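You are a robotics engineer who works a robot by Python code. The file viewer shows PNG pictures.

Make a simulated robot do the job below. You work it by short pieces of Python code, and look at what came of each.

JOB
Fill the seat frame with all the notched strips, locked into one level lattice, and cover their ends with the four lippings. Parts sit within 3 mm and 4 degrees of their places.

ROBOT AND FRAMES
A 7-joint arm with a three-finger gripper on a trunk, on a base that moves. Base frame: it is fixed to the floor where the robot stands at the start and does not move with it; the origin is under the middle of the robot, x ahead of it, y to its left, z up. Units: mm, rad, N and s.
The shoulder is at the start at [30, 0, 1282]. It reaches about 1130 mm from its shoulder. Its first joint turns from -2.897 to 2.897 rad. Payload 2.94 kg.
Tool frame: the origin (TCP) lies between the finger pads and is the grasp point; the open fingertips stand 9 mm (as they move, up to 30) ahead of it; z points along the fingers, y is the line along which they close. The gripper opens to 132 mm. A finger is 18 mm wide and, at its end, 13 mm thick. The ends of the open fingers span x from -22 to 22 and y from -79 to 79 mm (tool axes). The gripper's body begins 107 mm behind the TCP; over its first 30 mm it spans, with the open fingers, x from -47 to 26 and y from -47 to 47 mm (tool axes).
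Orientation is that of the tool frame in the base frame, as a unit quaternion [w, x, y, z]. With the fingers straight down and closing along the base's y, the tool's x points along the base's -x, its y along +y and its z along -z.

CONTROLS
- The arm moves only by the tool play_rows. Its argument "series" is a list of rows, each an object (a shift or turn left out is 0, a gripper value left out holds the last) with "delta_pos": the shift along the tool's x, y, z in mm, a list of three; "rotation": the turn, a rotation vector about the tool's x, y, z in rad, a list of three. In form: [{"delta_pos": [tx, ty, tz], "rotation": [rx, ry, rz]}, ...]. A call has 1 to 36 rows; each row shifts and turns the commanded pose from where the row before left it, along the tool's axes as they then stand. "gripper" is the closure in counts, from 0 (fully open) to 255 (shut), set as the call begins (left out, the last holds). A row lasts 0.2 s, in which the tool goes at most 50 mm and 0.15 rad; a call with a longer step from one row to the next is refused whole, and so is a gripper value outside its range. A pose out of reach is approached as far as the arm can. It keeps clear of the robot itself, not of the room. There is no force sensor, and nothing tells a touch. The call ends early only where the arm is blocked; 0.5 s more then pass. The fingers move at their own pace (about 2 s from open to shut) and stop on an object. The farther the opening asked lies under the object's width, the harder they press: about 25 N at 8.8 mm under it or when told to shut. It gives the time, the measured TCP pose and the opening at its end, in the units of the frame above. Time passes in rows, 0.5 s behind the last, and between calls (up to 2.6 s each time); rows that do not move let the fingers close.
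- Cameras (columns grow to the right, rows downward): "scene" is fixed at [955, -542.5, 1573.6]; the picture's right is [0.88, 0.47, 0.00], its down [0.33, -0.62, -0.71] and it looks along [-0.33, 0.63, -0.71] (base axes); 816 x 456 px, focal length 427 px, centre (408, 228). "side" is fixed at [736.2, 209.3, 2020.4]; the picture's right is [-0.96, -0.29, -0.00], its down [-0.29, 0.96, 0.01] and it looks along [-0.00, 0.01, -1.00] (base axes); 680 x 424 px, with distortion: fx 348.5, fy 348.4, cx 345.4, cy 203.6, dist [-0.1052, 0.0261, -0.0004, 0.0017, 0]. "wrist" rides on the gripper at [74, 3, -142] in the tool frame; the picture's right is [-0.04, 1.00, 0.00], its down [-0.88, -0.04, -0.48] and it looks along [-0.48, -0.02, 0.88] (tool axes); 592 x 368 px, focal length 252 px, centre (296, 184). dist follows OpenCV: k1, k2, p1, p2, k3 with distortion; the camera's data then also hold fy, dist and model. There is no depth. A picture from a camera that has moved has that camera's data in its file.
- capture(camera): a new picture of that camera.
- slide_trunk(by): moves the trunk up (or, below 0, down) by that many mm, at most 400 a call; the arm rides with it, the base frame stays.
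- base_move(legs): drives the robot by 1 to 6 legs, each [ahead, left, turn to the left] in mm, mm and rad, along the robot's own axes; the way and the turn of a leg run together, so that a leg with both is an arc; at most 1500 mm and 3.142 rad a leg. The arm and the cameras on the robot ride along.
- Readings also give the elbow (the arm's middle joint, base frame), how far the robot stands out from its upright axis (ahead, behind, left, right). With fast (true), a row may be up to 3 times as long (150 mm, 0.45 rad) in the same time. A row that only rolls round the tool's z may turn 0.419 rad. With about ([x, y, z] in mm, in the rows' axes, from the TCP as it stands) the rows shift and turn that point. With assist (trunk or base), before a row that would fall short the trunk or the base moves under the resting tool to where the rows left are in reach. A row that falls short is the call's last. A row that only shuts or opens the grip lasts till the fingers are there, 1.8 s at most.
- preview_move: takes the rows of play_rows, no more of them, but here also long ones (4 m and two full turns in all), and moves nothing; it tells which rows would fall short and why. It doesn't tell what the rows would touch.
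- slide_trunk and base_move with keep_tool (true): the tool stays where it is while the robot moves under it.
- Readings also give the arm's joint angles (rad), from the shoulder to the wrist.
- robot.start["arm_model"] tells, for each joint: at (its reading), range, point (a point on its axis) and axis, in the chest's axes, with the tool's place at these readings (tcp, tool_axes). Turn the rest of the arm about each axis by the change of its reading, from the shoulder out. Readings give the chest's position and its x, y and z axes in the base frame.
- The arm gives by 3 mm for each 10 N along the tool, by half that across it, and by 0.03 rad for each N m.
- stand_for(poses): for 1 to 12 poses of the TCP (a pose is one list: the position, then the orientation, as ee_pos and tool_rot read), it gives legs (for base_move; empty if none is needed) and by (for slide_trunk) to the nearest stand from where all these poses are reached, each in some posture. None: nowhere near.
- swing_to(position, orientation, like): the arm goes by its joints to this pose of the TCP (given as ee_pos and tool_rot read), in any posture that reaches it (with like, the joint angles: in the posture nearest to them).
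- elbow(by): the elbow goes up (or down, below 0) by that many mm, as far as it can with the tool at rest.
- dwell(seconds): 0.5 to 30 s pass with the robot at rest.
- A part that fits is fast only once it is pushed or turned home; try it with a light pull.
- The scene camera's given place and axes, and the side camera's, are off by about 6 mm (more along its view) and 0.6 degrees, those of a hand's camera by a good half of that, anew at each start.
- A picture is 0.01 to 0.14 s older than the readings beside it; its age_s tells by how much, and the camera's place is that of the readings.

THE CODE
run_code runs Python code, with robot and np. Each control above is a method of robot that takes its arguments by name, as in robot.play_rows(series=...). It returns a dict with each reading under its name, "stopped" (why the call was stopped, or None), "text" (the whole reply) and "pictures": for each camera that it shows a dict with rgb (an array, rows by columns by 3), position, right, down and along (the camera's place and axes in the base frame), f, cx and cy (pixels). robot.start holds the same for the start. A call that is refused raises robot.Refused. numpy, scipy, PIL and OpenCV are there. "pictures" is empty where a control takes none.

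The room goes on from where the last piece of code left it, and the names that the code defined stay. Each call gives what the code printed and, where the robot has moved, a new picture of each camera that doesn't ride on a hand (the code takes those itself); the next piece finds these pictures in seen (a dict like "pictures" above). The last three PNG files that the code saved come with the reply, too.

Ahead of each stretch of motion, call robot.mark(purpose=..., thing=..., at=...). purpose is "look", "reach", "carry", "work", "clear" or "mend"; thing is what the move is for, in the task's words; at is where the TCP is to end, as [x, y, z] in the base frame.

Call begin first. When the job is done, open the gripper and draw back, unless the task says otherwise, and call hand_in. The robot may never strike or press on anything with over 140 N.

Request:
begin()

```text
The code runs in /workdir/runs/start0.
t: 0.0
ee_pos: [447.5, -293.9, 1077.6]
tool_rot: [-0.001, -0.001, 1.0, 0.0]
finger_gap: 131.9
joint angles: [0.616, 0.248, 0.4, 1.847, 0.002, 0.646, -0.618]
elbow: [211.4, -128.7, 1652.2]
trunk travel left (down, up): [-345.0, 195.0]
robot x, y, heading: [1.0, -2.3, 0.004]
stands out: [514.0, 270.0, 271.0, 382.0]
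chest position: [4.6, -1.7, 1281.4]
chest axes: [[1.0, 0.0, -0.0037], [0.0, 1.0, 0.0013], [0.0037, -0.0013, 1.0]]
at 0 s; pictures: scene, side
```

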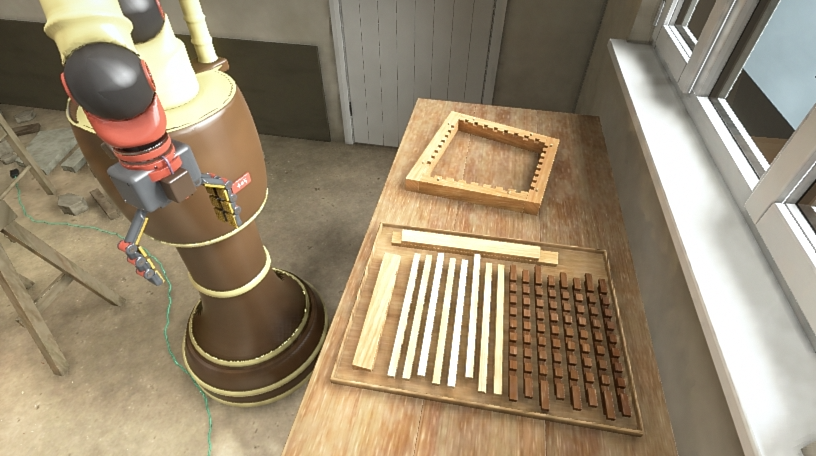

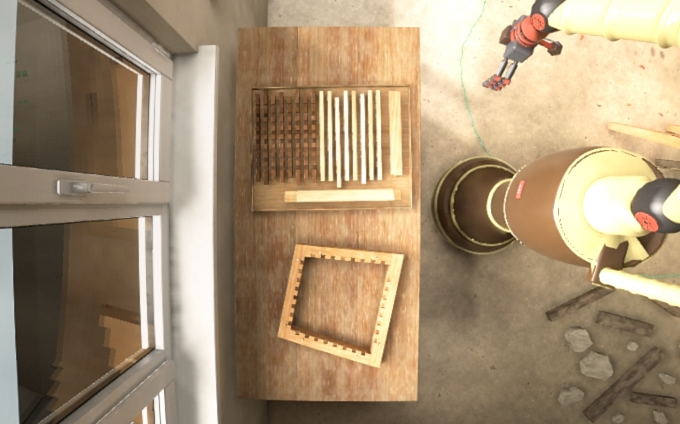

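```python
import numpy as np, cv2
from PIL import Image
print(robot.start.keys())
for k,v in robot.start.items():
    if k not in ('pictures',):
        print(k, v)
for k,v in robot.start['pictures'].items():
    print(k, {a:(b if a!='rgb' else b.shape) for a,b in v.items()})
def crop(rgb,x0,y0,x1,y1,s,name):
    im=Image.fromarray(rgb[y0:y1,x0:x1]).resize(((x1-x0)*s,(y1-y0)*s),Image.BICUBIC); im.save(name)
P=robot.start['pictures']
crop(P['scene']['rgb'],320,200,660,450,4,'a.png')
crop(P['scene']['rgb'],390,90,580,230,7,'b.png')
crop(P['side']['rgb'],230,70,430,380,4,'c.png')
print([m for m in dir(robot) if not m.startswith('_')])
```

```text
dict_keys(['stopped', 'text', 't', 'ee_pos', 'tool_rot', 'finger_gap', 'joint angles', 'elbow', 'trunk travel left (down, up)', 'robot x, y, heading', 'stands out', 'chest position', 'chest axes', 'pictures', 'arm_model'])
stopped None
text t: 0.0
ee_pos: [447.5, -293.9, 1077.6]
tool_rot: [-0.001, -0.001, 1.0, 0.0]
finger_gap: 131.9
joint angles: [0.616, 0.248, 0.4, 1.847, 0.002, 0.646, -0.618]
elbow: [211.4, -128.7, 1652.2]
trunk travel left (down, up): [-345.0, 195.0]
robot x, y, heading: [1.0, -2.3, 0.004]
stands out: [514.0, 270.0, 271.0, 382.0]
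chest position: [4.6, -1.7, 1281.4]
chest axes: [[1.0, 0.0, -0.0037], [0.0, 1.0, 0.0013], [0.0037, -0.0013, 1.0]]
t 0.0
ee_pos [447.5, -293.9, 1077.6]
tool_rot [-0.001, -0.001, 1.0, 0.0]
finger_gap 131.9
joint angles [0.616, 0.248, 0.4, 1.847, 0.002, 0.646, -0.618]
elbow [211.4, -128.7, 1652.2]
trunk travel left (down, up) [-345.0, 195.0]
robot x, y, heading [1.0, -2.3, 0.004]
stands out [514.0, 270.0, 271.0, 382.0]
chest position [4.6, -1.7, 1281.4]
chest axes [[1.0, 0.0, -0.0037], [0.0, 1.0, 0.0013], [0.0037, -0.0013, 1.0]]
arm_model {'at': [0.61645, 0.24801, 0.39933, 1.84569, 0.00209, 0.6463, -0.61802], 'range': [[-2.86234, 2.86234], [-1.46608, 2.05949], [-0.45379, 1.65806], [0.03491, 2.56563], [-2.86234, 2.86234], [-2.00713, 2.00713], [-3.00197, 3.00197]], 'point': [[25.9, 1.4, -176.8], [25.3, 1.6, 1.2], [69.2, -29.8, 218.1], [205.8, -126.7, 372.1], [298.2, -192.1, 292.3], [437.4, -290.4, 69.2], [437.8, -290.5, -0.8]], 'axis': [[0.0037, -0.0013, -1.0], [0.5781, 0.8159, 0.0011], [0.5781, 0.8159, 0.0011], [0.5781, 0.8159, 0.0011], [0.4958, -0.3502, -0.7947], [0.5795, 0.815, 0.0023], [0.0062, -0.0016, -1.0]], 'slides': [False, False, False, False, False, False, False], 'tcp': [439.0, -290.9, -198.7], 'tool_axes': [[-1.0, 0.0, -0.0062], [0.0, 1.0, -0.0016], [0.0062, -0.0016, -1.0]]}
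scene {'position': array([ 955. , -542.5, 1573.6]), 'right': array([0.8828, 0.4698, 0.    ]), 'down': array([ 0.3313, -0.6226, -0.7089]), 'along': array([-0.333 ,  0.6258, -0.7053]), 'f': 427.2, 'cx': 408.0, 'cy': 228.0, 'age_s': 0.082, 'rgb': (456, 816, 3)}
wrist {'position': array([ 373.2, -291. , 1220.1]), 'right': array([0.0422, 0.9991, 0.0017]), 'down': array([ 0.8792, -0.038 ,  0.4749]), 'along': array([ 0.4746, -0.0185, -0.8801]), 'f': 252.1, 'cx': 296.0, 'cy': 184.0, 'age_s': 0.111, 'rgb': (368, 592, 3)}
side {'position': array([ 736.2,  209.3, 2020.4]), 'right': array([-0.9573, -0.2891, -0.0012]), 'down': array([-0.2891,  0.9572,  0.0132]), 'along': array([-0.0027,  0.0129, -0.9999]), 'f': 348.5, 'cx': 345.4, 'cy': 203.6, 'fy': 348.4, 'dist': array([-0.1052,  0.0261, -0.0004,  0.0017,  0.    ]), 'model': 'radial', 'age_s': 0.088, 'rgb': (424, 680, 3)}
['Refused', 'start']
at 0 s; pictures: a.png, b.png, c.png
```

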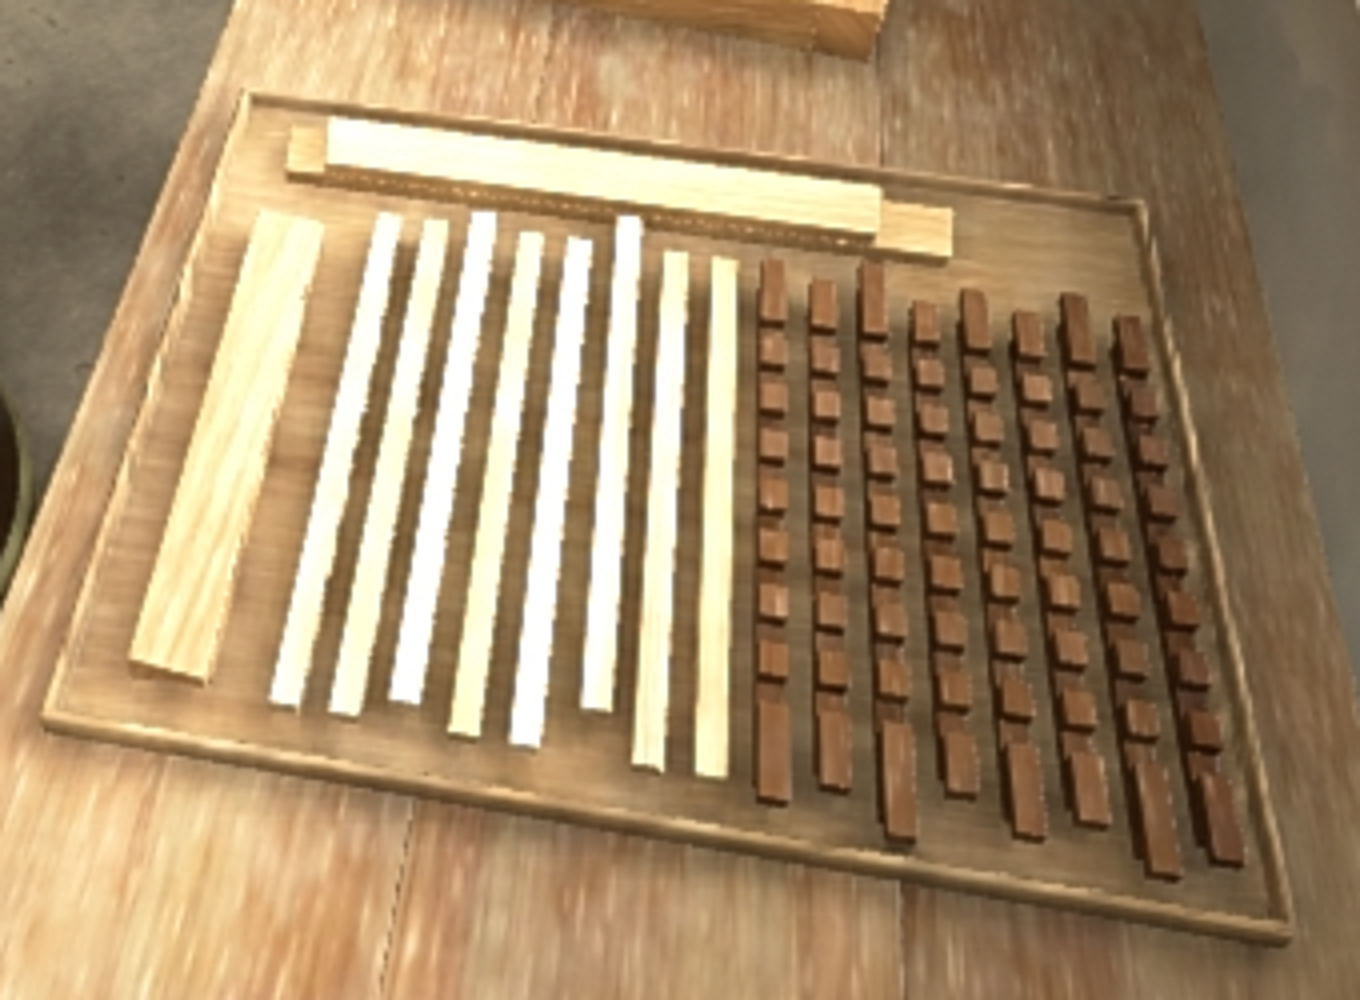

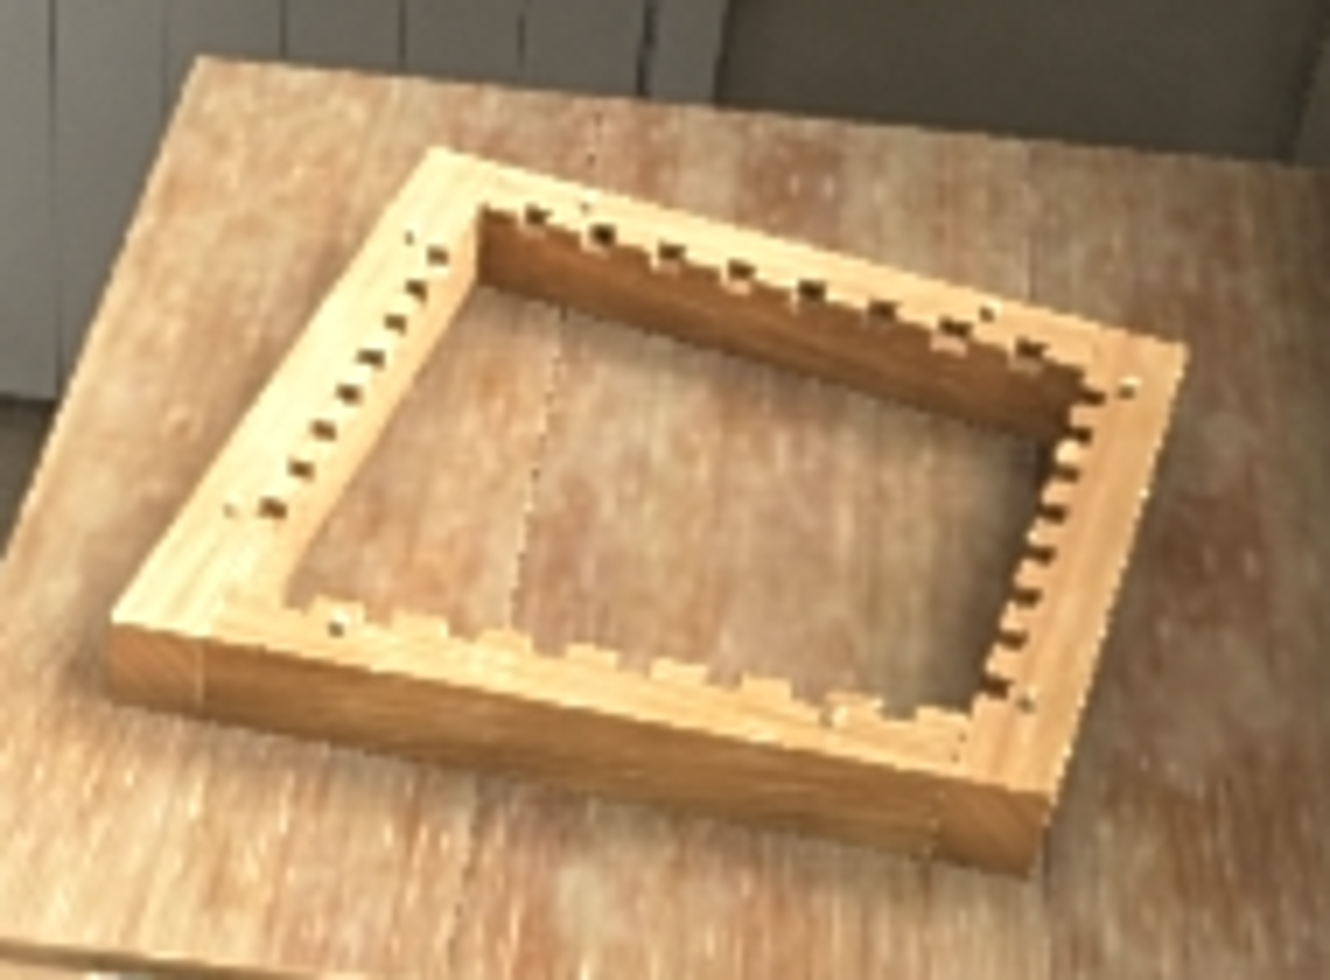

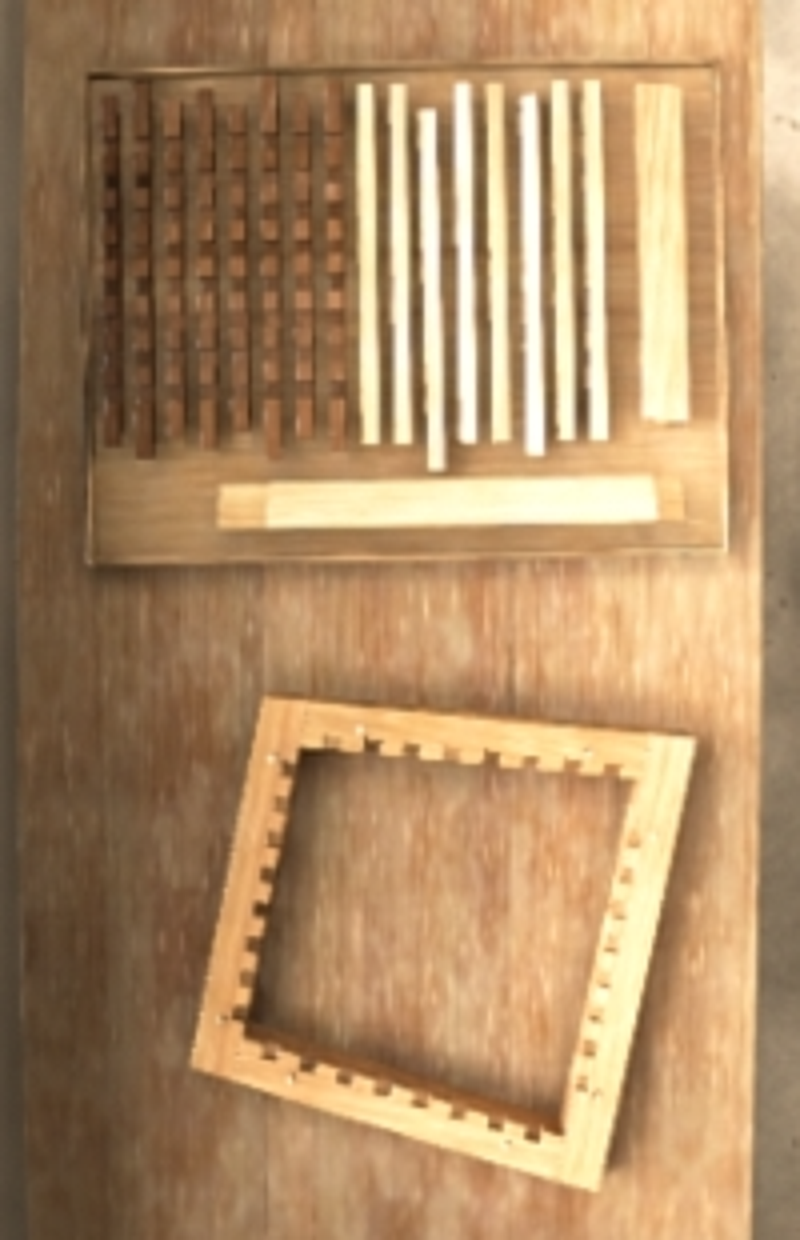

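```python
def unproj(c,u,v):
    if 'dist' in c:
        K=np.array([[c['f'],0,c['cx']],[0,c['fy'],c['cy']],[0,0,1]])
        x,y=cv2.undistortPointsIter(np.array([[[u,v]]],float),K,np.array(c['dist']),None,None,(3,50,1e-9))[0,0]
    else:
        x,y=(u-c['cx'])/c['f'],(v-c['cy'])/c['f']
    d=np.array(c['along'])+x*np.array(c['right'])+y*np.array(c['down'])
    return d/np.linalg.norm(d)
def proj(c,p):
    p=np.asarray(p,float); q=p-np.array(c['position'])
    z=q@np.array(c['along']); x=q@np.array(c['right'])/z; y=q@np.array(c['down'])/z
    if 'dist' in c:
        k1,k2,p1,p2,k3=c['dist']; r2=x*x+y*y; s=1+k1*r2+k2*r2*r2+k3*r2**3
        x,y=x*s+2*p1*x*y+p2*(r2+2*x*x), y*s+p1*(r2+2*y*y)+2*p2*x*y
        return np.stack([c['f']*x+c['cx'],c['fy']*y+c['cy']],-1)
    return np.stack([c['f']*x+c['cx'],c['f']*y+c['cy']],-1)
def onz(c,u,v,z):
    d=unproj(c,u,v); p=np.array(c['position']); return p+d*(z-p[2])/d[2]
def tri(obs):
    A=np.zeros((3,3)); b=np.zeros(3)
    for c,u,v in obs:
        d=unproj(c,u,v); M=np.eye(3)-np.outer(d,d); A+=M; b+=M@np.array(c['position'])
    p=np.linalg.solve(A,b)
    return p,[np.round(proj(c,p)-[u,v],1) for c,u,v in obs]
S,D=P['scene'],P['side']
def sb(x,y): return (S,390+x/7-.5,90+y/7-.5)
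def sa(x,y): return (S,320+x/4-.5,200+y/4-.5)
def dc(x,y): return (D,230+x/4-.5,70+y/4-.5)
for n,o in dict(f1=[sb(110,620),dc(697,738)],f2=[sb(1055,795),dc(265,696)],f3=[sb(1188,347),dc(191,1066)],f4=[sb(435,146),dc(600,1191)],
  t1=[sa(45,715),dc(717,66)],t2=[sa(1290,930),dc(87,72)],t3=[sa(1143,203),dc(88,563)],t4=[sa(245,92),dc(727,550)],
  l1=[sa(130,657),dc(680,85)],l2=[sa(322,224),dc(642,417)],l3=[sa(328,119),dc(659,519)],l4=[sa(880,186),dc(267,527)],l5=[sa(952,210),dc(218,528)],
  s1=[sa(710,777),dc(365,84)],s2=[sa(725,258),dc(370,443)],s3=[sa(285,706),dc(592,80)],
  tab=[(S,418,98.5),(D,417,401)],tab2=[(S,599,115),(D,235,400)]).items():
    p,r=tri(o); print(n,p.round(1),r)
Image.fromarray(P['wrist']['rgb']).resize((1184,736),Image.BICUBIC).save('a.png')
```

```text
f1 [480.2 336.4 787.4] [array([0.7, 0.1]), array([ 0.6, -0.1])]
f2 [861.2 412.2 788.6] [array([-0.1,  0. ]), array([-0.1, -0. ])]
f3 [830.  756.8 787.7] [array([0.4, 0. ]), array([ 0.3, -0. ])]
f4 [440.7 761.2 787. ] [array([0.2, 0.1]), array([ 0.3, -0. ])]
t1 [ 631.  -260.9  742. ] [array([1.8, 0.3]), array([ 1. , -0.2])]
t2 [1193.4  -84.   755. ] [array([-2.2, -0.5]), array([-1. , -0.3])]
t3 [1055.4  348.4  757.3] [array([-0.2, -0. ]), array([-0.2, -0.1])]
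t4 [496.7 166.9 756.7] [array([1.3, 0.3]), array([ 1. , -0.1])]
l1 [ 660.7 -224.2  767.7] [array([1.6, 0.3]), array([ 0.9, -0.2])]
l2 [607.4  75.3 770.6] [array([1.4, 0.3]), array([ 1. , -0.1])]
l3 [566.2 158.5 770.6] [array([1.3, 0.2]), array([ 1. , -0.1])]
l4 [903.8 268.3 772.8] [array([0.2, 0. ]), array([ 0.1, -0. ])]
l5 [948.8 282.8 759.2] [array([-0.1,  0. ]), array([-0., -0.])]
s1 [ 938.  -142.8  760.8] [array([0., 0.]), array([ 0., -0.])]
s2 [836.6 169.1 767.8] [array([0.5, 0.1]), array([ 0.3, -0. ])]
s3 [ 739.5 -207.1  759.5] [array([1. , 0.2]), array([ 0.5, -0.1])]
tab [245.6 878.6 729.5] [array([0.3, 0.1]), array([ 0.3, -0. ])]
tab2 [ 918.3 1080.6  735.4] [array([ 1.6, -0.1]), array([1.5, 0. ])]
at 0 s; pictures: a.png
```

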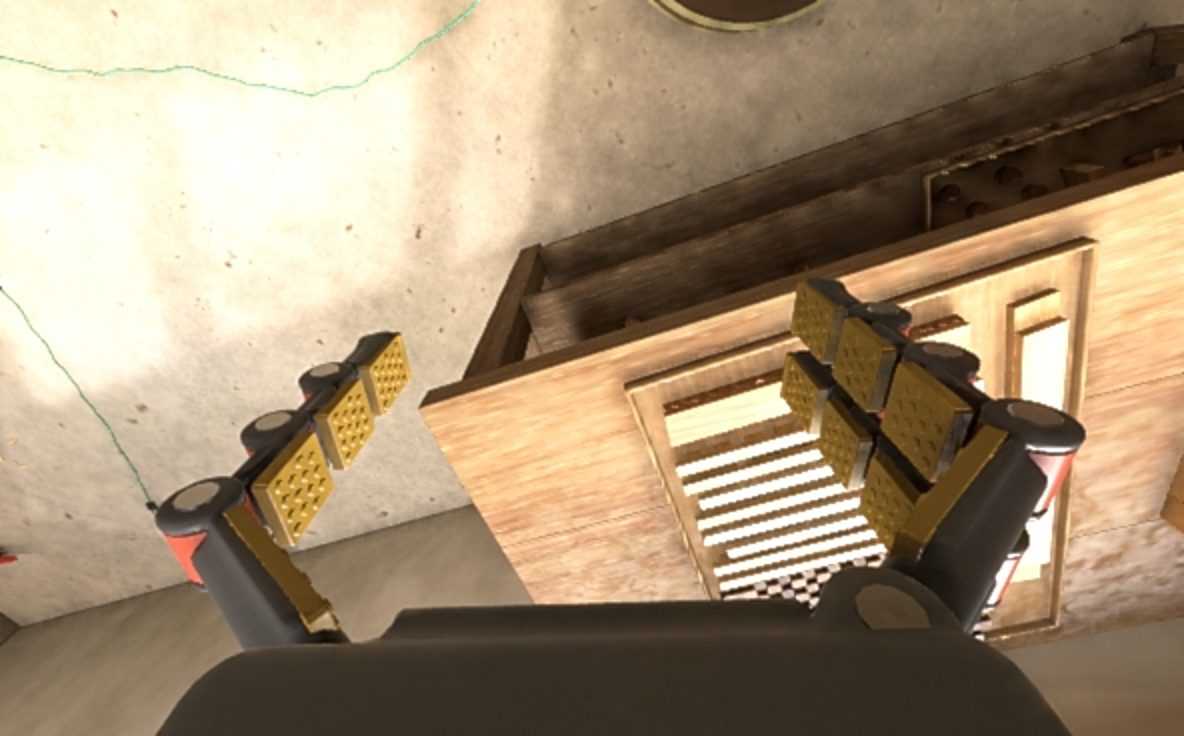

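```python
from PIL import ImageDraw
def ortho(c,org,ang,xr,yr,z,s=2.0,interp=cv2.INTER_CUBIC):
    # picture: columns along local x (ang), rows along -local y
    ex=np.array([np.cos(ang),np.sin(ang),0]); ey=np.array([-np.sin(ang),np.cos(ang),0])
    xs=np.arange(xr[0],xr[1],1/s); ys=np.arange(yr[1],yr[0],-1/s)
    X,Y=np.meshgrid(xs,ys)
    W=np.array([org[0],org[1],z])+X[...,None]*ex+Y[...,None]*ey
    uv=proj(c,W).astype(np.float32)
    return cv2.remap(c['rgb'],uv[...,0],uv[...,1],interp)
def grid(im,xr,yr,s,step=50,col=(0,255,255)):
    I=Image.fromarray(im); d=ImageDraw.Draw(I)
    for x in np.arange(np.ceil(xr[0]/step)*step,xr[1],step):
        u=(x-xr[0])*s; d.line([(u,0),(u,10)],fill=col); d.text((u+2,10),'%d'%x,fill=col)
        for y in np.arange(np.ceil(yr[0]/step)*step,yr[1],step):
            v=(yr[1]-y)*s; d.line([(u-3,v),(u+3,v)],fill=col); d.line([(u,v-3),(u,v+3)],fill=col)
    for y in np.arange(np.ceil(yr[0]/step)*step,yr[1],step):
        v=(yr[1]-y)*s; d.text((2,v),'%d'%y,fill=col)
    return I
TA=np.arctan2(348.4-166.9,1055.4-496.7); print(TA,np.degrees(TA))
xr=(480,1150);yr=(-460,50)
grid(ortho(S,(0,0),TA,xr,yr,763),xr,yr,2).save('a.png')
grid(ortho(D,(0,0),TA,xr,yr,763),xr,yr,2).save('b.png')
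xr=(400,900);yr=(300,800)
a=grid(ortho(S,(0,0),0,xr,yr,787,1.6),xr,yr,1.6); b=grid(ortho(D,(0,0),0,xr,yr,787,1.6),xr,yr,1.6)
Image.fromarray(np.hstack([np.array(a),np.array(b)])).save('c.png')
```

```text
0.3141064311096855 17.99697282050172
at 0 s; pictures: a.png, b.png, c.png
```

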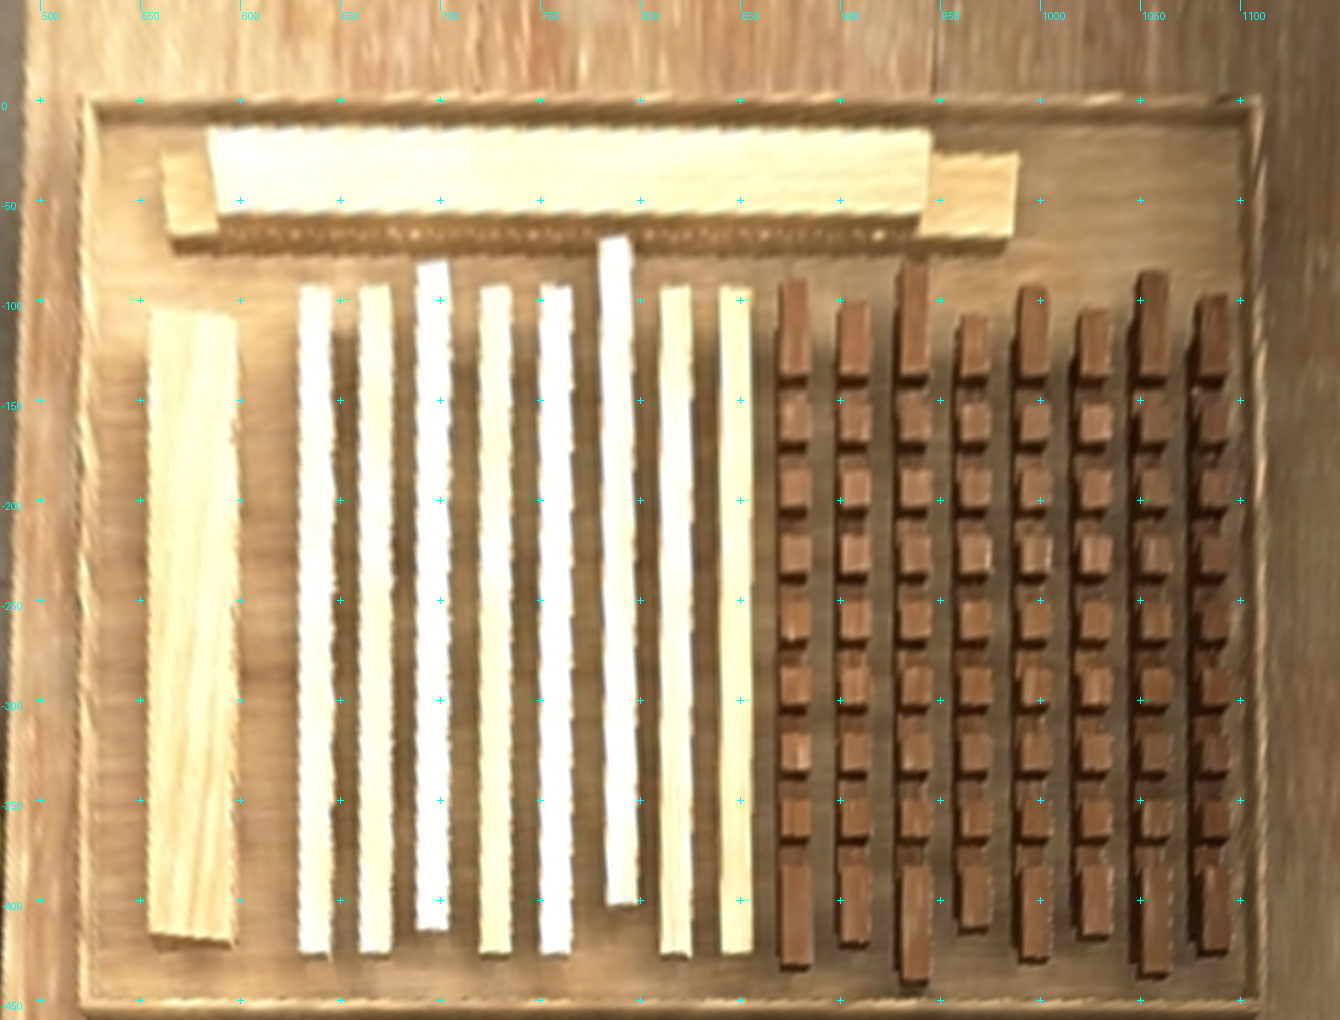

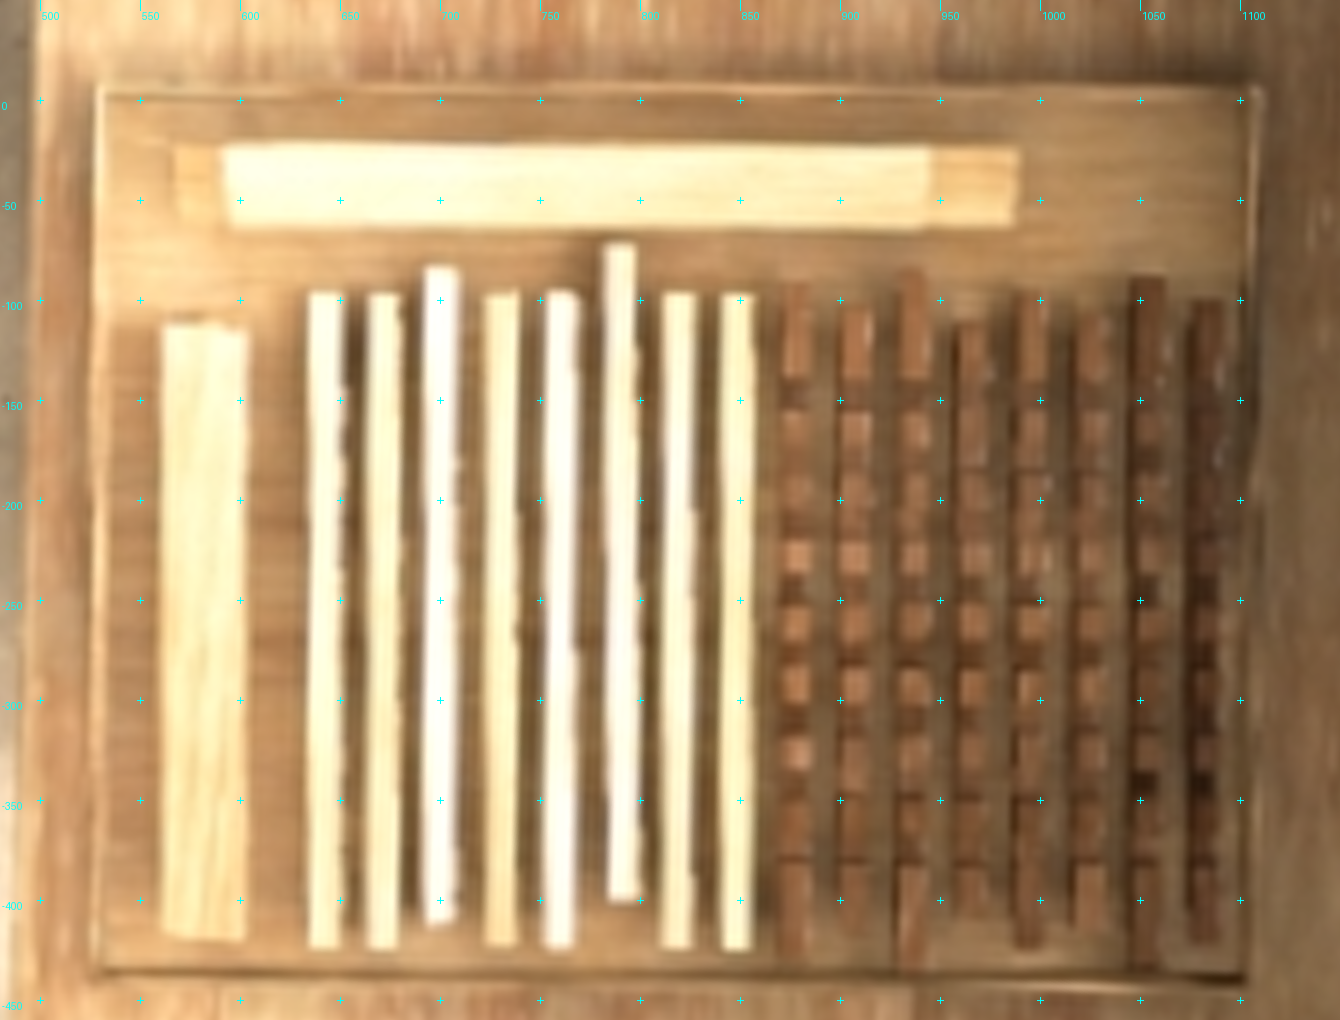

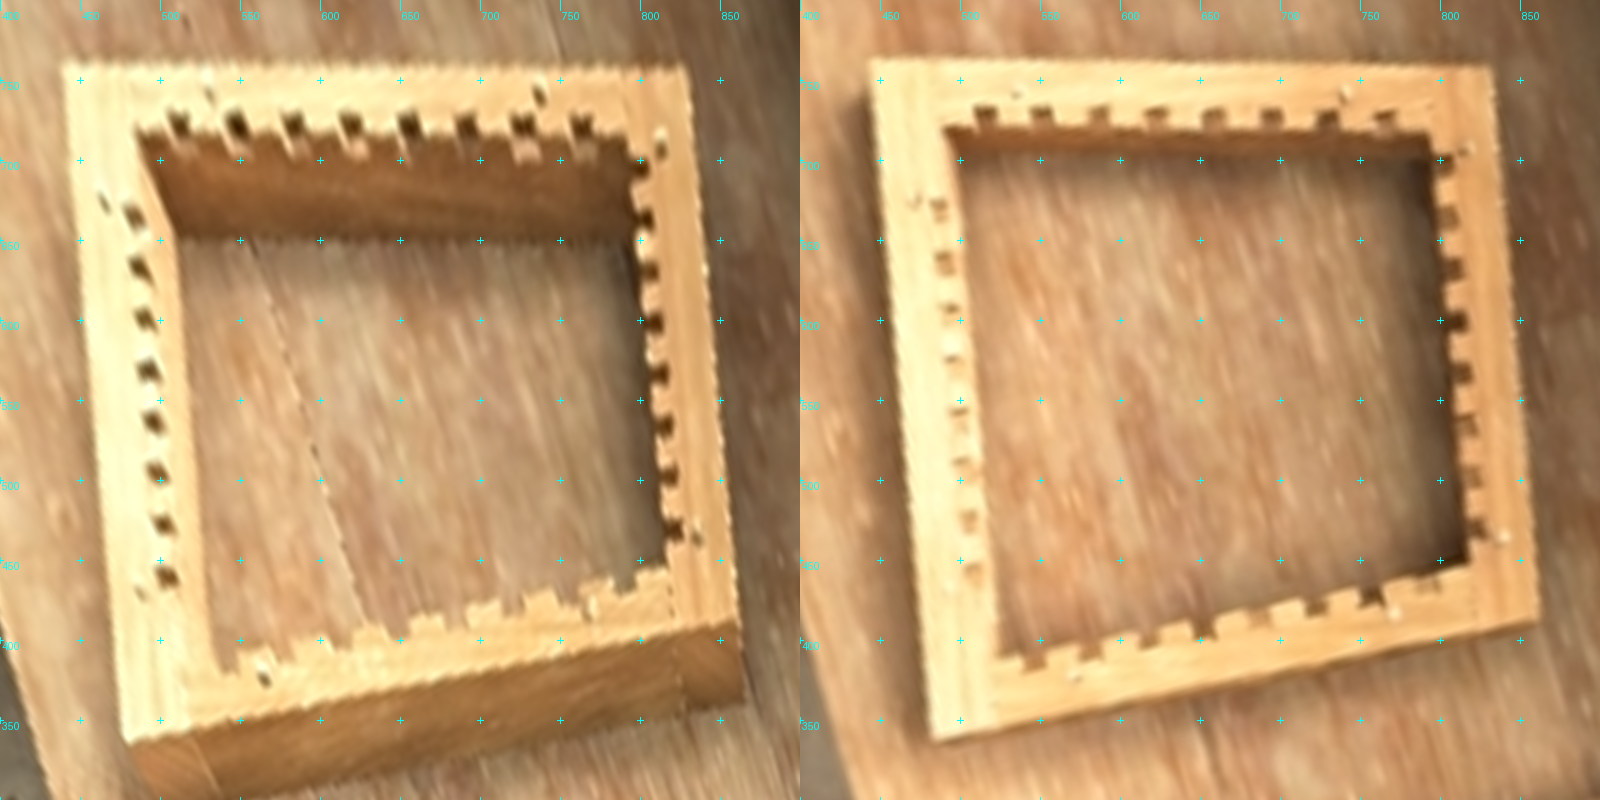

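```python
import time
from scipy.spatial.transform import Rotation as Rot
def Rz(a): c,s=np.cos(a),np.sin(a); return np.array([[c,-s,0],[s,c,0],[0,0,1.]])
def q2R(q): return Rot.from_quat([q[1],q[2],q[3],q[0]]).as_matrix()
def R2q(R): x,y,z,w=Rot.from_matrix(R).as_quat(); return [float(w),float(x),float(y),float(z)]
def Rdown(a):
    # tool x along heading a, z down
    x=np.array([np.cos(a),np.sin(a),0]); z=np.array([0,0,-1.]); return np.stack([x,np.cross(z,x),z],1)
def L2B(x,y,z): return Rz(TA)@np.array([x,y,z],float)
def B2L(p): return Rz(-TA)@np.asarray(p,float)
def pose(p,a): return [float(v) for v in p]+R2q(Rdown(a))
FA=np.radians(5.3)
for sgn in (1,-1):
  a=TA+sgn*np.pi/2; b=FA+sgn*np.pi/2
  far=[pose(L2B(1087,-260,780),a),pose(L2B(1087,-260,860),a)]
  fr=[pose([525,550,800],b),pose([780,575,800],b),pose([780,575,900],b)]
  for n,ps in dict(far=far,fr=fr,both=far+fr,mid=[pose(L2B(997,-260,780),a)]+fr,near=[pose(L2B(877,-260,780),a)]+fr).items():
    try:
        r=robot.stand_for(poses=ps); print(sgn,n,r)
    except Exception as e: print(n,e)
```

```text
1 far {'stopped': None, 'text': 'legs: None\nby: None', 'legs': None, 'by': None, 'pictures': {}}
1 fr {'stopped': None, 'text': 'legs: [[150.0, 300.0, 0.0]]\nby: 0.0', 'legs': [[150.0, 300.0, 0.0]], 'by': 0.0, 'pictures': {}}
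1 both {'stopped': None, 'text': 'legs: None\nby: None', 'legs': None, 'by': None, 'pictures': {}}
1 mid {'stopped': None, 'text': 'legs: [[225.0, 0.0, 0.0]]\nby: -100.0', 'legs': [[225.0, 0.0, 0.0]], 'by': -100.0, 'pictures': {}}
1 near {'stopped': None, 'text': 'legs: [[150.0, 225.0, 0.0]]\nby: -200.0', 'legs': [[150.0, 225.0, 0.0]], 'by': -200.0, 'pictures': {}}
-1 far {'stopped': None, 'text': 'legs: None\nby: None', 'legs': None, 'by': None, 'pictures': {}}
-1 fr {'stopped': None, 'text': 'legs: [[150.0, 300.0, 0.0]]\nby: 0.0', 'legs': [[150.0, 300.0, 0.0]], 'by': 0.0, 'pictures': {}}
-1 both {'stopped': None, 'text': 'legs: None\nby: None', 'legs': None, 'by': None, 'pictures': {}}
-1 mid {'stopped': None, 'text': 'legs: [[225.0, 0.0, 0.0]]\nby: -100.0', 'legs': [[225.0, 0.0, 0.0]], 'by': -100.0, 'pictures': {}}
-1 near {'stopped': None, 'text': 'legs: [[150.0, 225.0, 0.0]]\nby: -200.0', 'legs': [[150.0, 225.0, 0.0]], 'by': -200.0, 'pictures': {}}
at 0 s; pictures: scene, side
```

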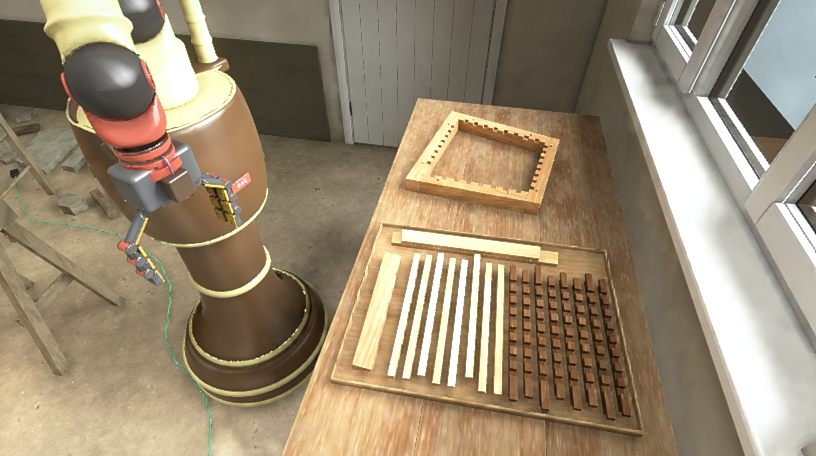

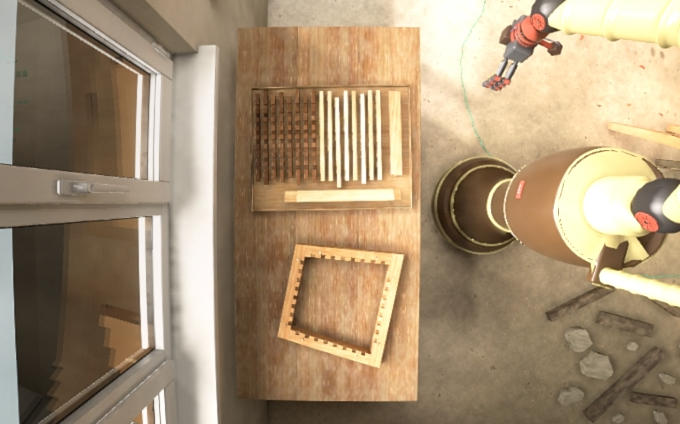

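```python
W0=P['wrist']
im=W0['rgb'].astype(float); im=(255*(im/255)**0.5).astype(np.uint8)
crop(im,200,0,592,230,4,'a.png')
for n,(u,v,z) in dict(foot1=(524/2,248/2,0),foot2=(540/2,244/2,0),corner=(420/2,406/2,740),edge=(1183/2,173/2,740),base=(740/2,30/2,60)).items():
    print(n,B2L(onz(W0,u,v,z)).round(0))
def onLx(c,u,v,x):
    d=B2L(unproj(c,u,v)); p=B2L(c['position']); return p+d*(x-p[0])/d[0]
for x in (500,520,540):
    print(x,[onLx(W0,u/2,v/2,x).round(0) for u,v in [(545,244),(1150,40),(527,297),(900,172),(524,248)]])
for u,v in [(417,401),(420,200),(419,28),(237,27),(235,400)]: print(B2L(onz(D,u,v,740)).round(0))
for u,v in [(418,98.5),(360,265),(283,455)]: print(B2L(onz(S,u,v,740)).round(0))
crop(S['rgb'],40,0,360,420,3,'b.png')
```

```text
foot1 [ 514. -659.    0.]
foot2 [ 518. -619.    0.]
corner [ 486. -680.  740.]
edge [507.  84. 740.]
base [261. -85.  60.]
500 [array([ 500., -589.,  107.]), array([500., 462., 276.]), array([ 500., -592.,  438.]), array([500., -25., 481.]), array([ 500., -644.,   67.])]
520 [array([ 520., -605.,   12.]), array([520., 534., 195.]), array([ 520., -609.,  372.]), array([520.,   6., 418.]), array([ 520., -666.,  -31.])]
540 [array([ 540., -622.,  -83.]), array([540., 607., 115.]), array([ 540., -626.,  305.]), array([540.,  37., 355.]), array([ 540., -687., -129.])]
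[508. 753. 740.]
[491. -19. 740.]
[ 477. -666.  740.]
[1164. -690.  740.]
[1211.  741.  740.]
[507. 740. 740.]
[ 498. -139.  740.]
[ 474. -597.  740.]
at 0 s; pictures: a.png, b.png
```

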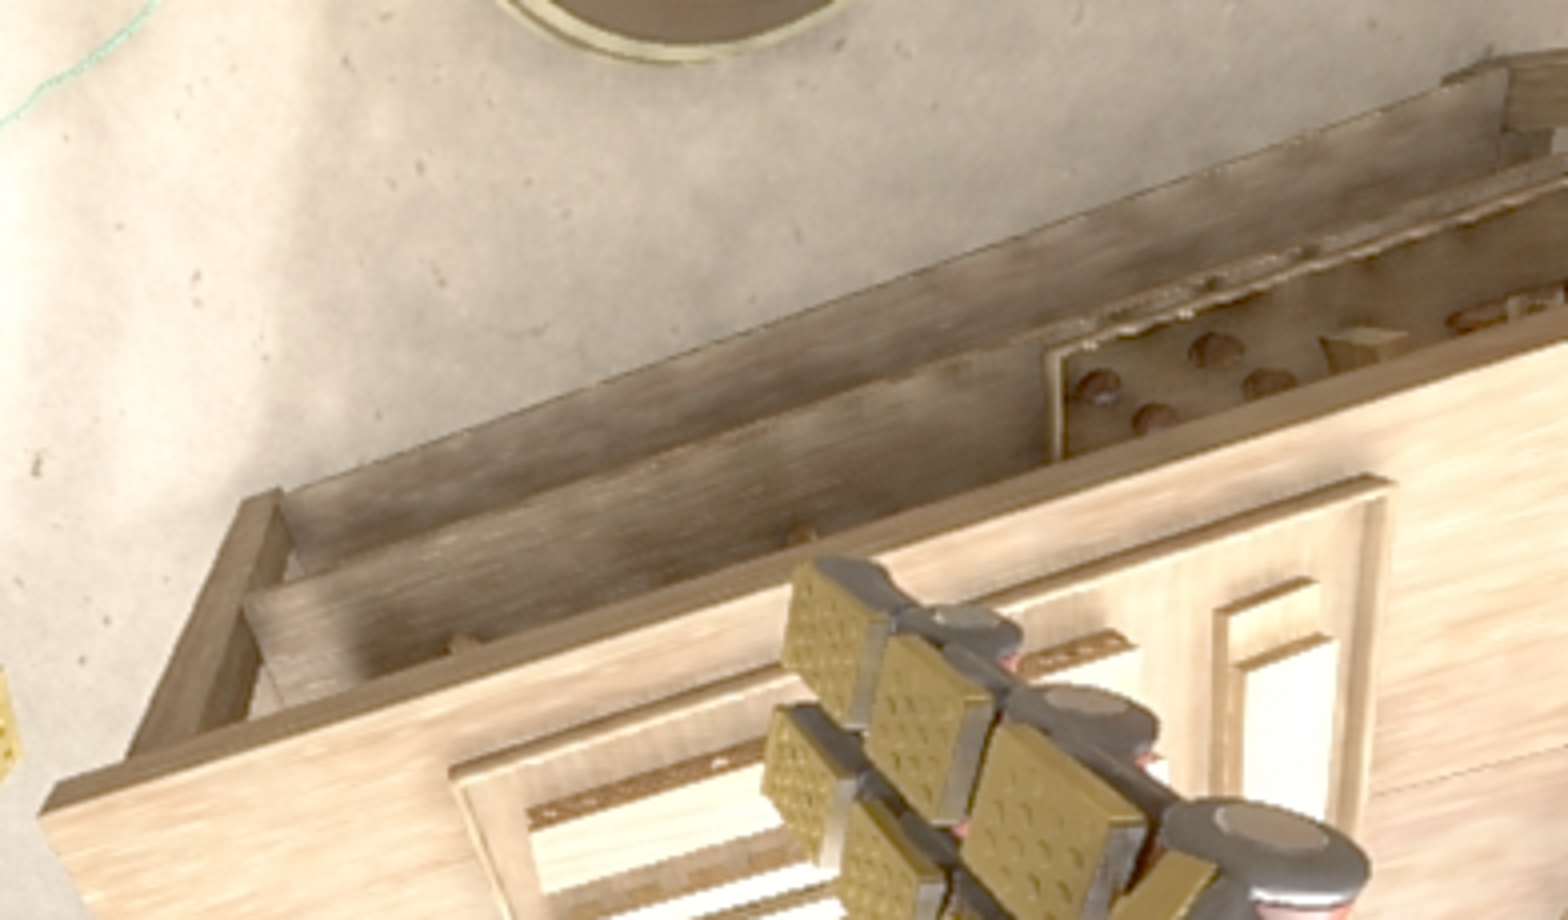

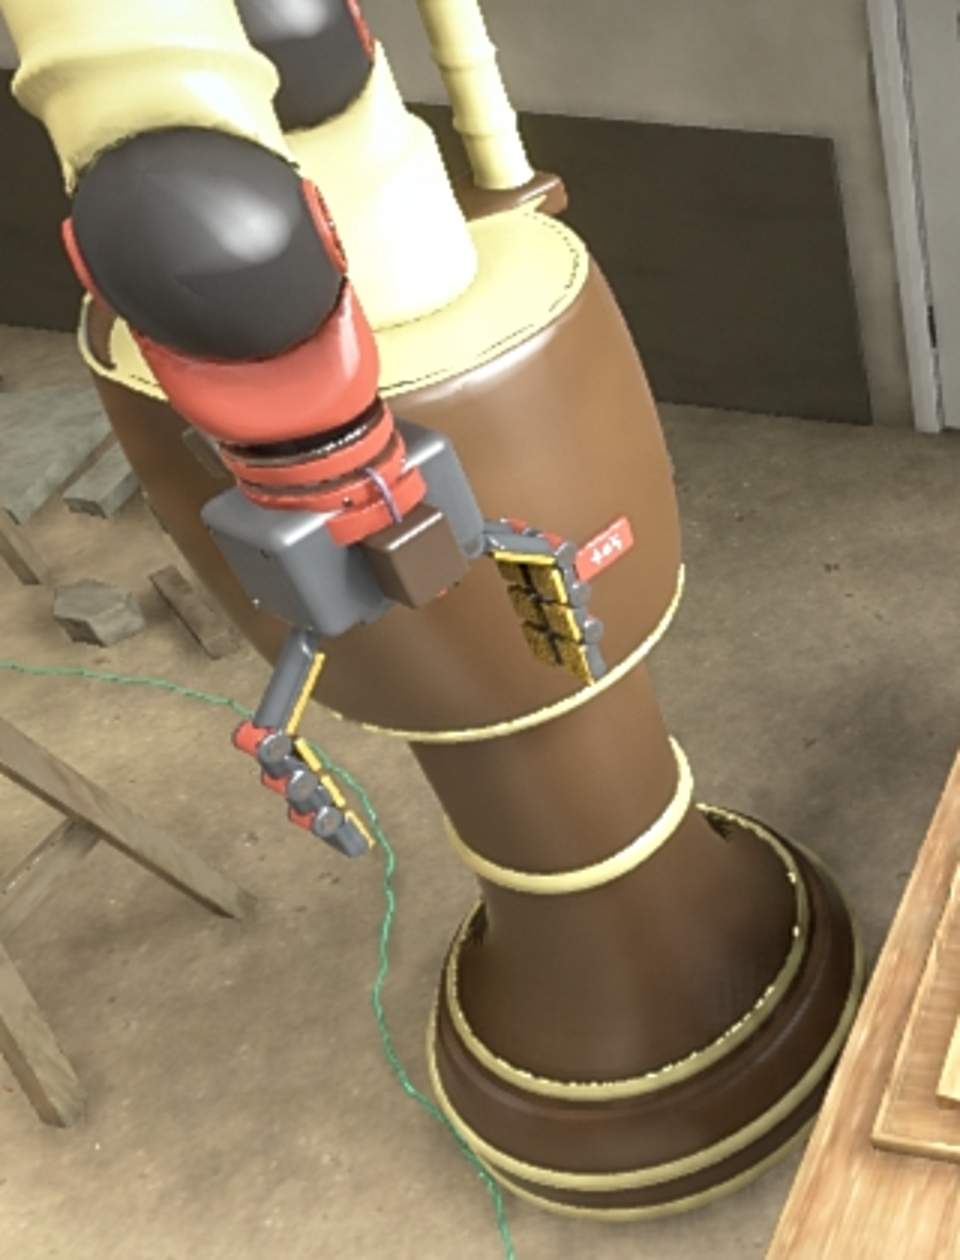

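```python
import pickle,os
LOG=[]; PICS=[]
def rd(r):
    global last
    last=r; LOG.append({k:v for k,v in r.items() if k!='pictures'})
    return r
def show(r):
    R=q2R(r['tool_rot'])
    print('t',r['t'],'stopped',r['stopped'],'pos',r['ee_pos'],'L',B2L(r['ee_pos']).round(1),'hdg %.2f'%np.degrees(np.arctan2(R[1,0],R[0,0])),'z-axis',R[:,2].round(4),'gap',r['finger_gap'],'q',r['joint angles'])
def cap(cam='wrist',tag=''):
    r=robot.capture(camera=cam); c=dict(r['pictures'][cam]); c['tag']=tag
    c['rd']={k:v for k,v in r.items() if k!='pictures'}
    PICS.append(c); return c
def big(c,name='a.png',s=2,gamma=1.0):
    im=c['rgb']
    if gamma!=1: im=(255*(im/255.)**gamma).astype(np.uint8)
    Image.fromarray(im).resize((int(im.shape[1]*s),int(im.shape[0]*s)),Image.BICUBIC).save(name)
robot.mark(purpose='reach',thing='dark notched strip',at=[float(v) for v in L2B(877,-261,790)])
r=rd(robot.base_move(legs=[[262,-59,0]])); print(r['text'])
c=cap(tag='afterbase'); print(c['rd']); big(c)
```

```text
t: 2.6
ee_pos: [717.7, -351.5, 1076.5]
tool_rot: [-0.002, -0.003, 1.0, 0.0]
finger_gap: 131.9
joint angles: [0.618, 0.244, 0.4, 1.85, 0.003, 0.646, -0.62]
elbow: [481.9, -185.8, 1655.3]
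trunk travel left (down, up): [-345.0, 195.0]
robot x, y, heading: [268.3, -60.9, 0.001]
stands out: [515.0, 289.0, 271.0, 382.0]
chest position: [276.0, -62.7, 1279.7]
chest axes: [[1.0, 0.0053, -0.0058], [-0.0053, 1.0, 0.0015], [0.0058, -0.0015, 1.0]]
{'stopped': None, 'text': 'taken', 'taken': ''}
at 3 s; pictures: scene, side, a.png
```

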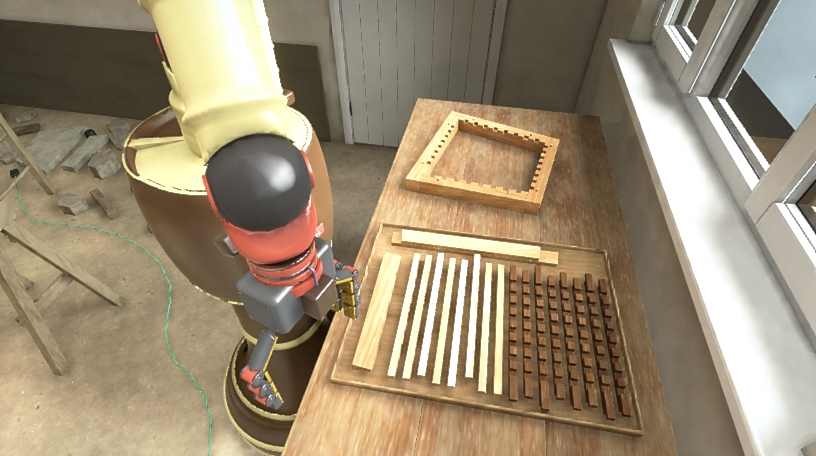

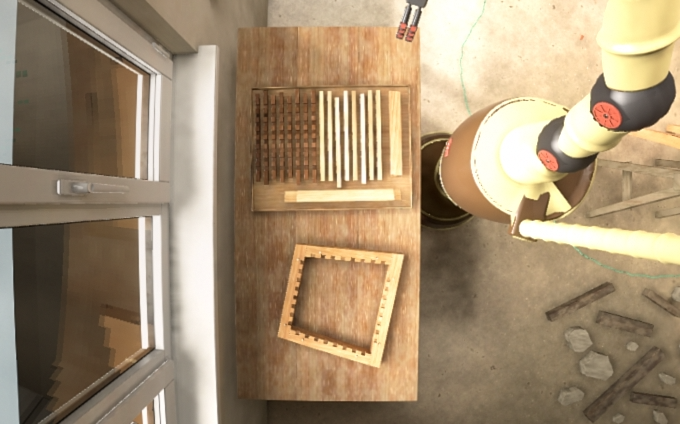

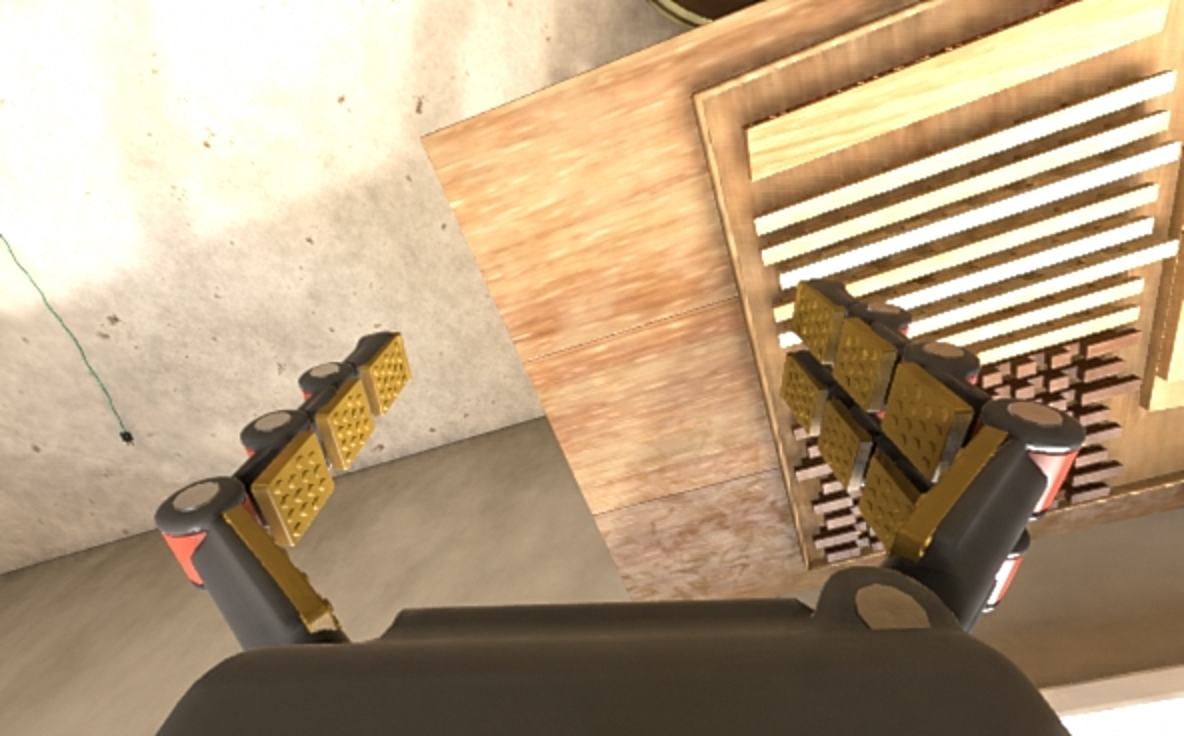

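```python
r=rd(robot.slide_trunk(by=-160)); print(r['text'])
c=cap(tag='aftertrunk'); big(c)
def rows_from(p0,R0,path):
    # path: list of (p,R) -> rows in tool axes
    rows=[]
    for p,R in path:
        rows.append(dict(delta_pos=[float(v) for v in R0.T@(np.asarray(p)-p0)],rotation=[float(v) for v in Rot.from_matrix(R0.T@R).as_rotvec()]))
        p0,R0=np.asarray(p),R
    return rows
p0=np.array(last['ee_pos']);R0=q2R(last['tool_rot'])
A=TA-np.pi/2
for tgt in [[(L2B(877,-261,900),Rdown(A)),(L2B(1087,-261,850),Rdown(A)),(L2B(1087,-261,775),Rdown(A)),(L2B(1087,-261,860),Rdown(A)),([780,573,860],Rdown(FA-np.pi/2)),([780,573,790],Rdown(FA-np.pi/2)),([525,550,790],Rdown(FA-np.pi/2)),(L2B(637,-261,775),Rdown(A))]]:
    print(robot.preview_move(series=rows_from(p0,R0,tgt))['text'])
```

```text
t: 5.2
ee_pos: [716.7, -350.6, 918.2]
tool_rot: [-0.001, -0.003, 1.0, 0.0]
finger_gap: 131.9
joint angles: [0.614, 0.246, 0.407, 1.84, 0.002, 0.649, -0.616]
elbow: [480.4, -187.3, 1493.6]
trunk travel left (down, up): [-185.0, 355.0]
robot x, y, heading: [267.8, -60.9, 0.001]
stands out: [514.0, 290.0, 272.0, 381.0]
chest position: [272.3, -61.7, 1120.6]
chest axes: [[1.0, 0.0053, -0.0035], [-0.0053, 1.0, 0.0012], [0.0035, -0.0012, 1.0]]
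every row is in reach
at 5 s; pictures: scene, side, a.png
```

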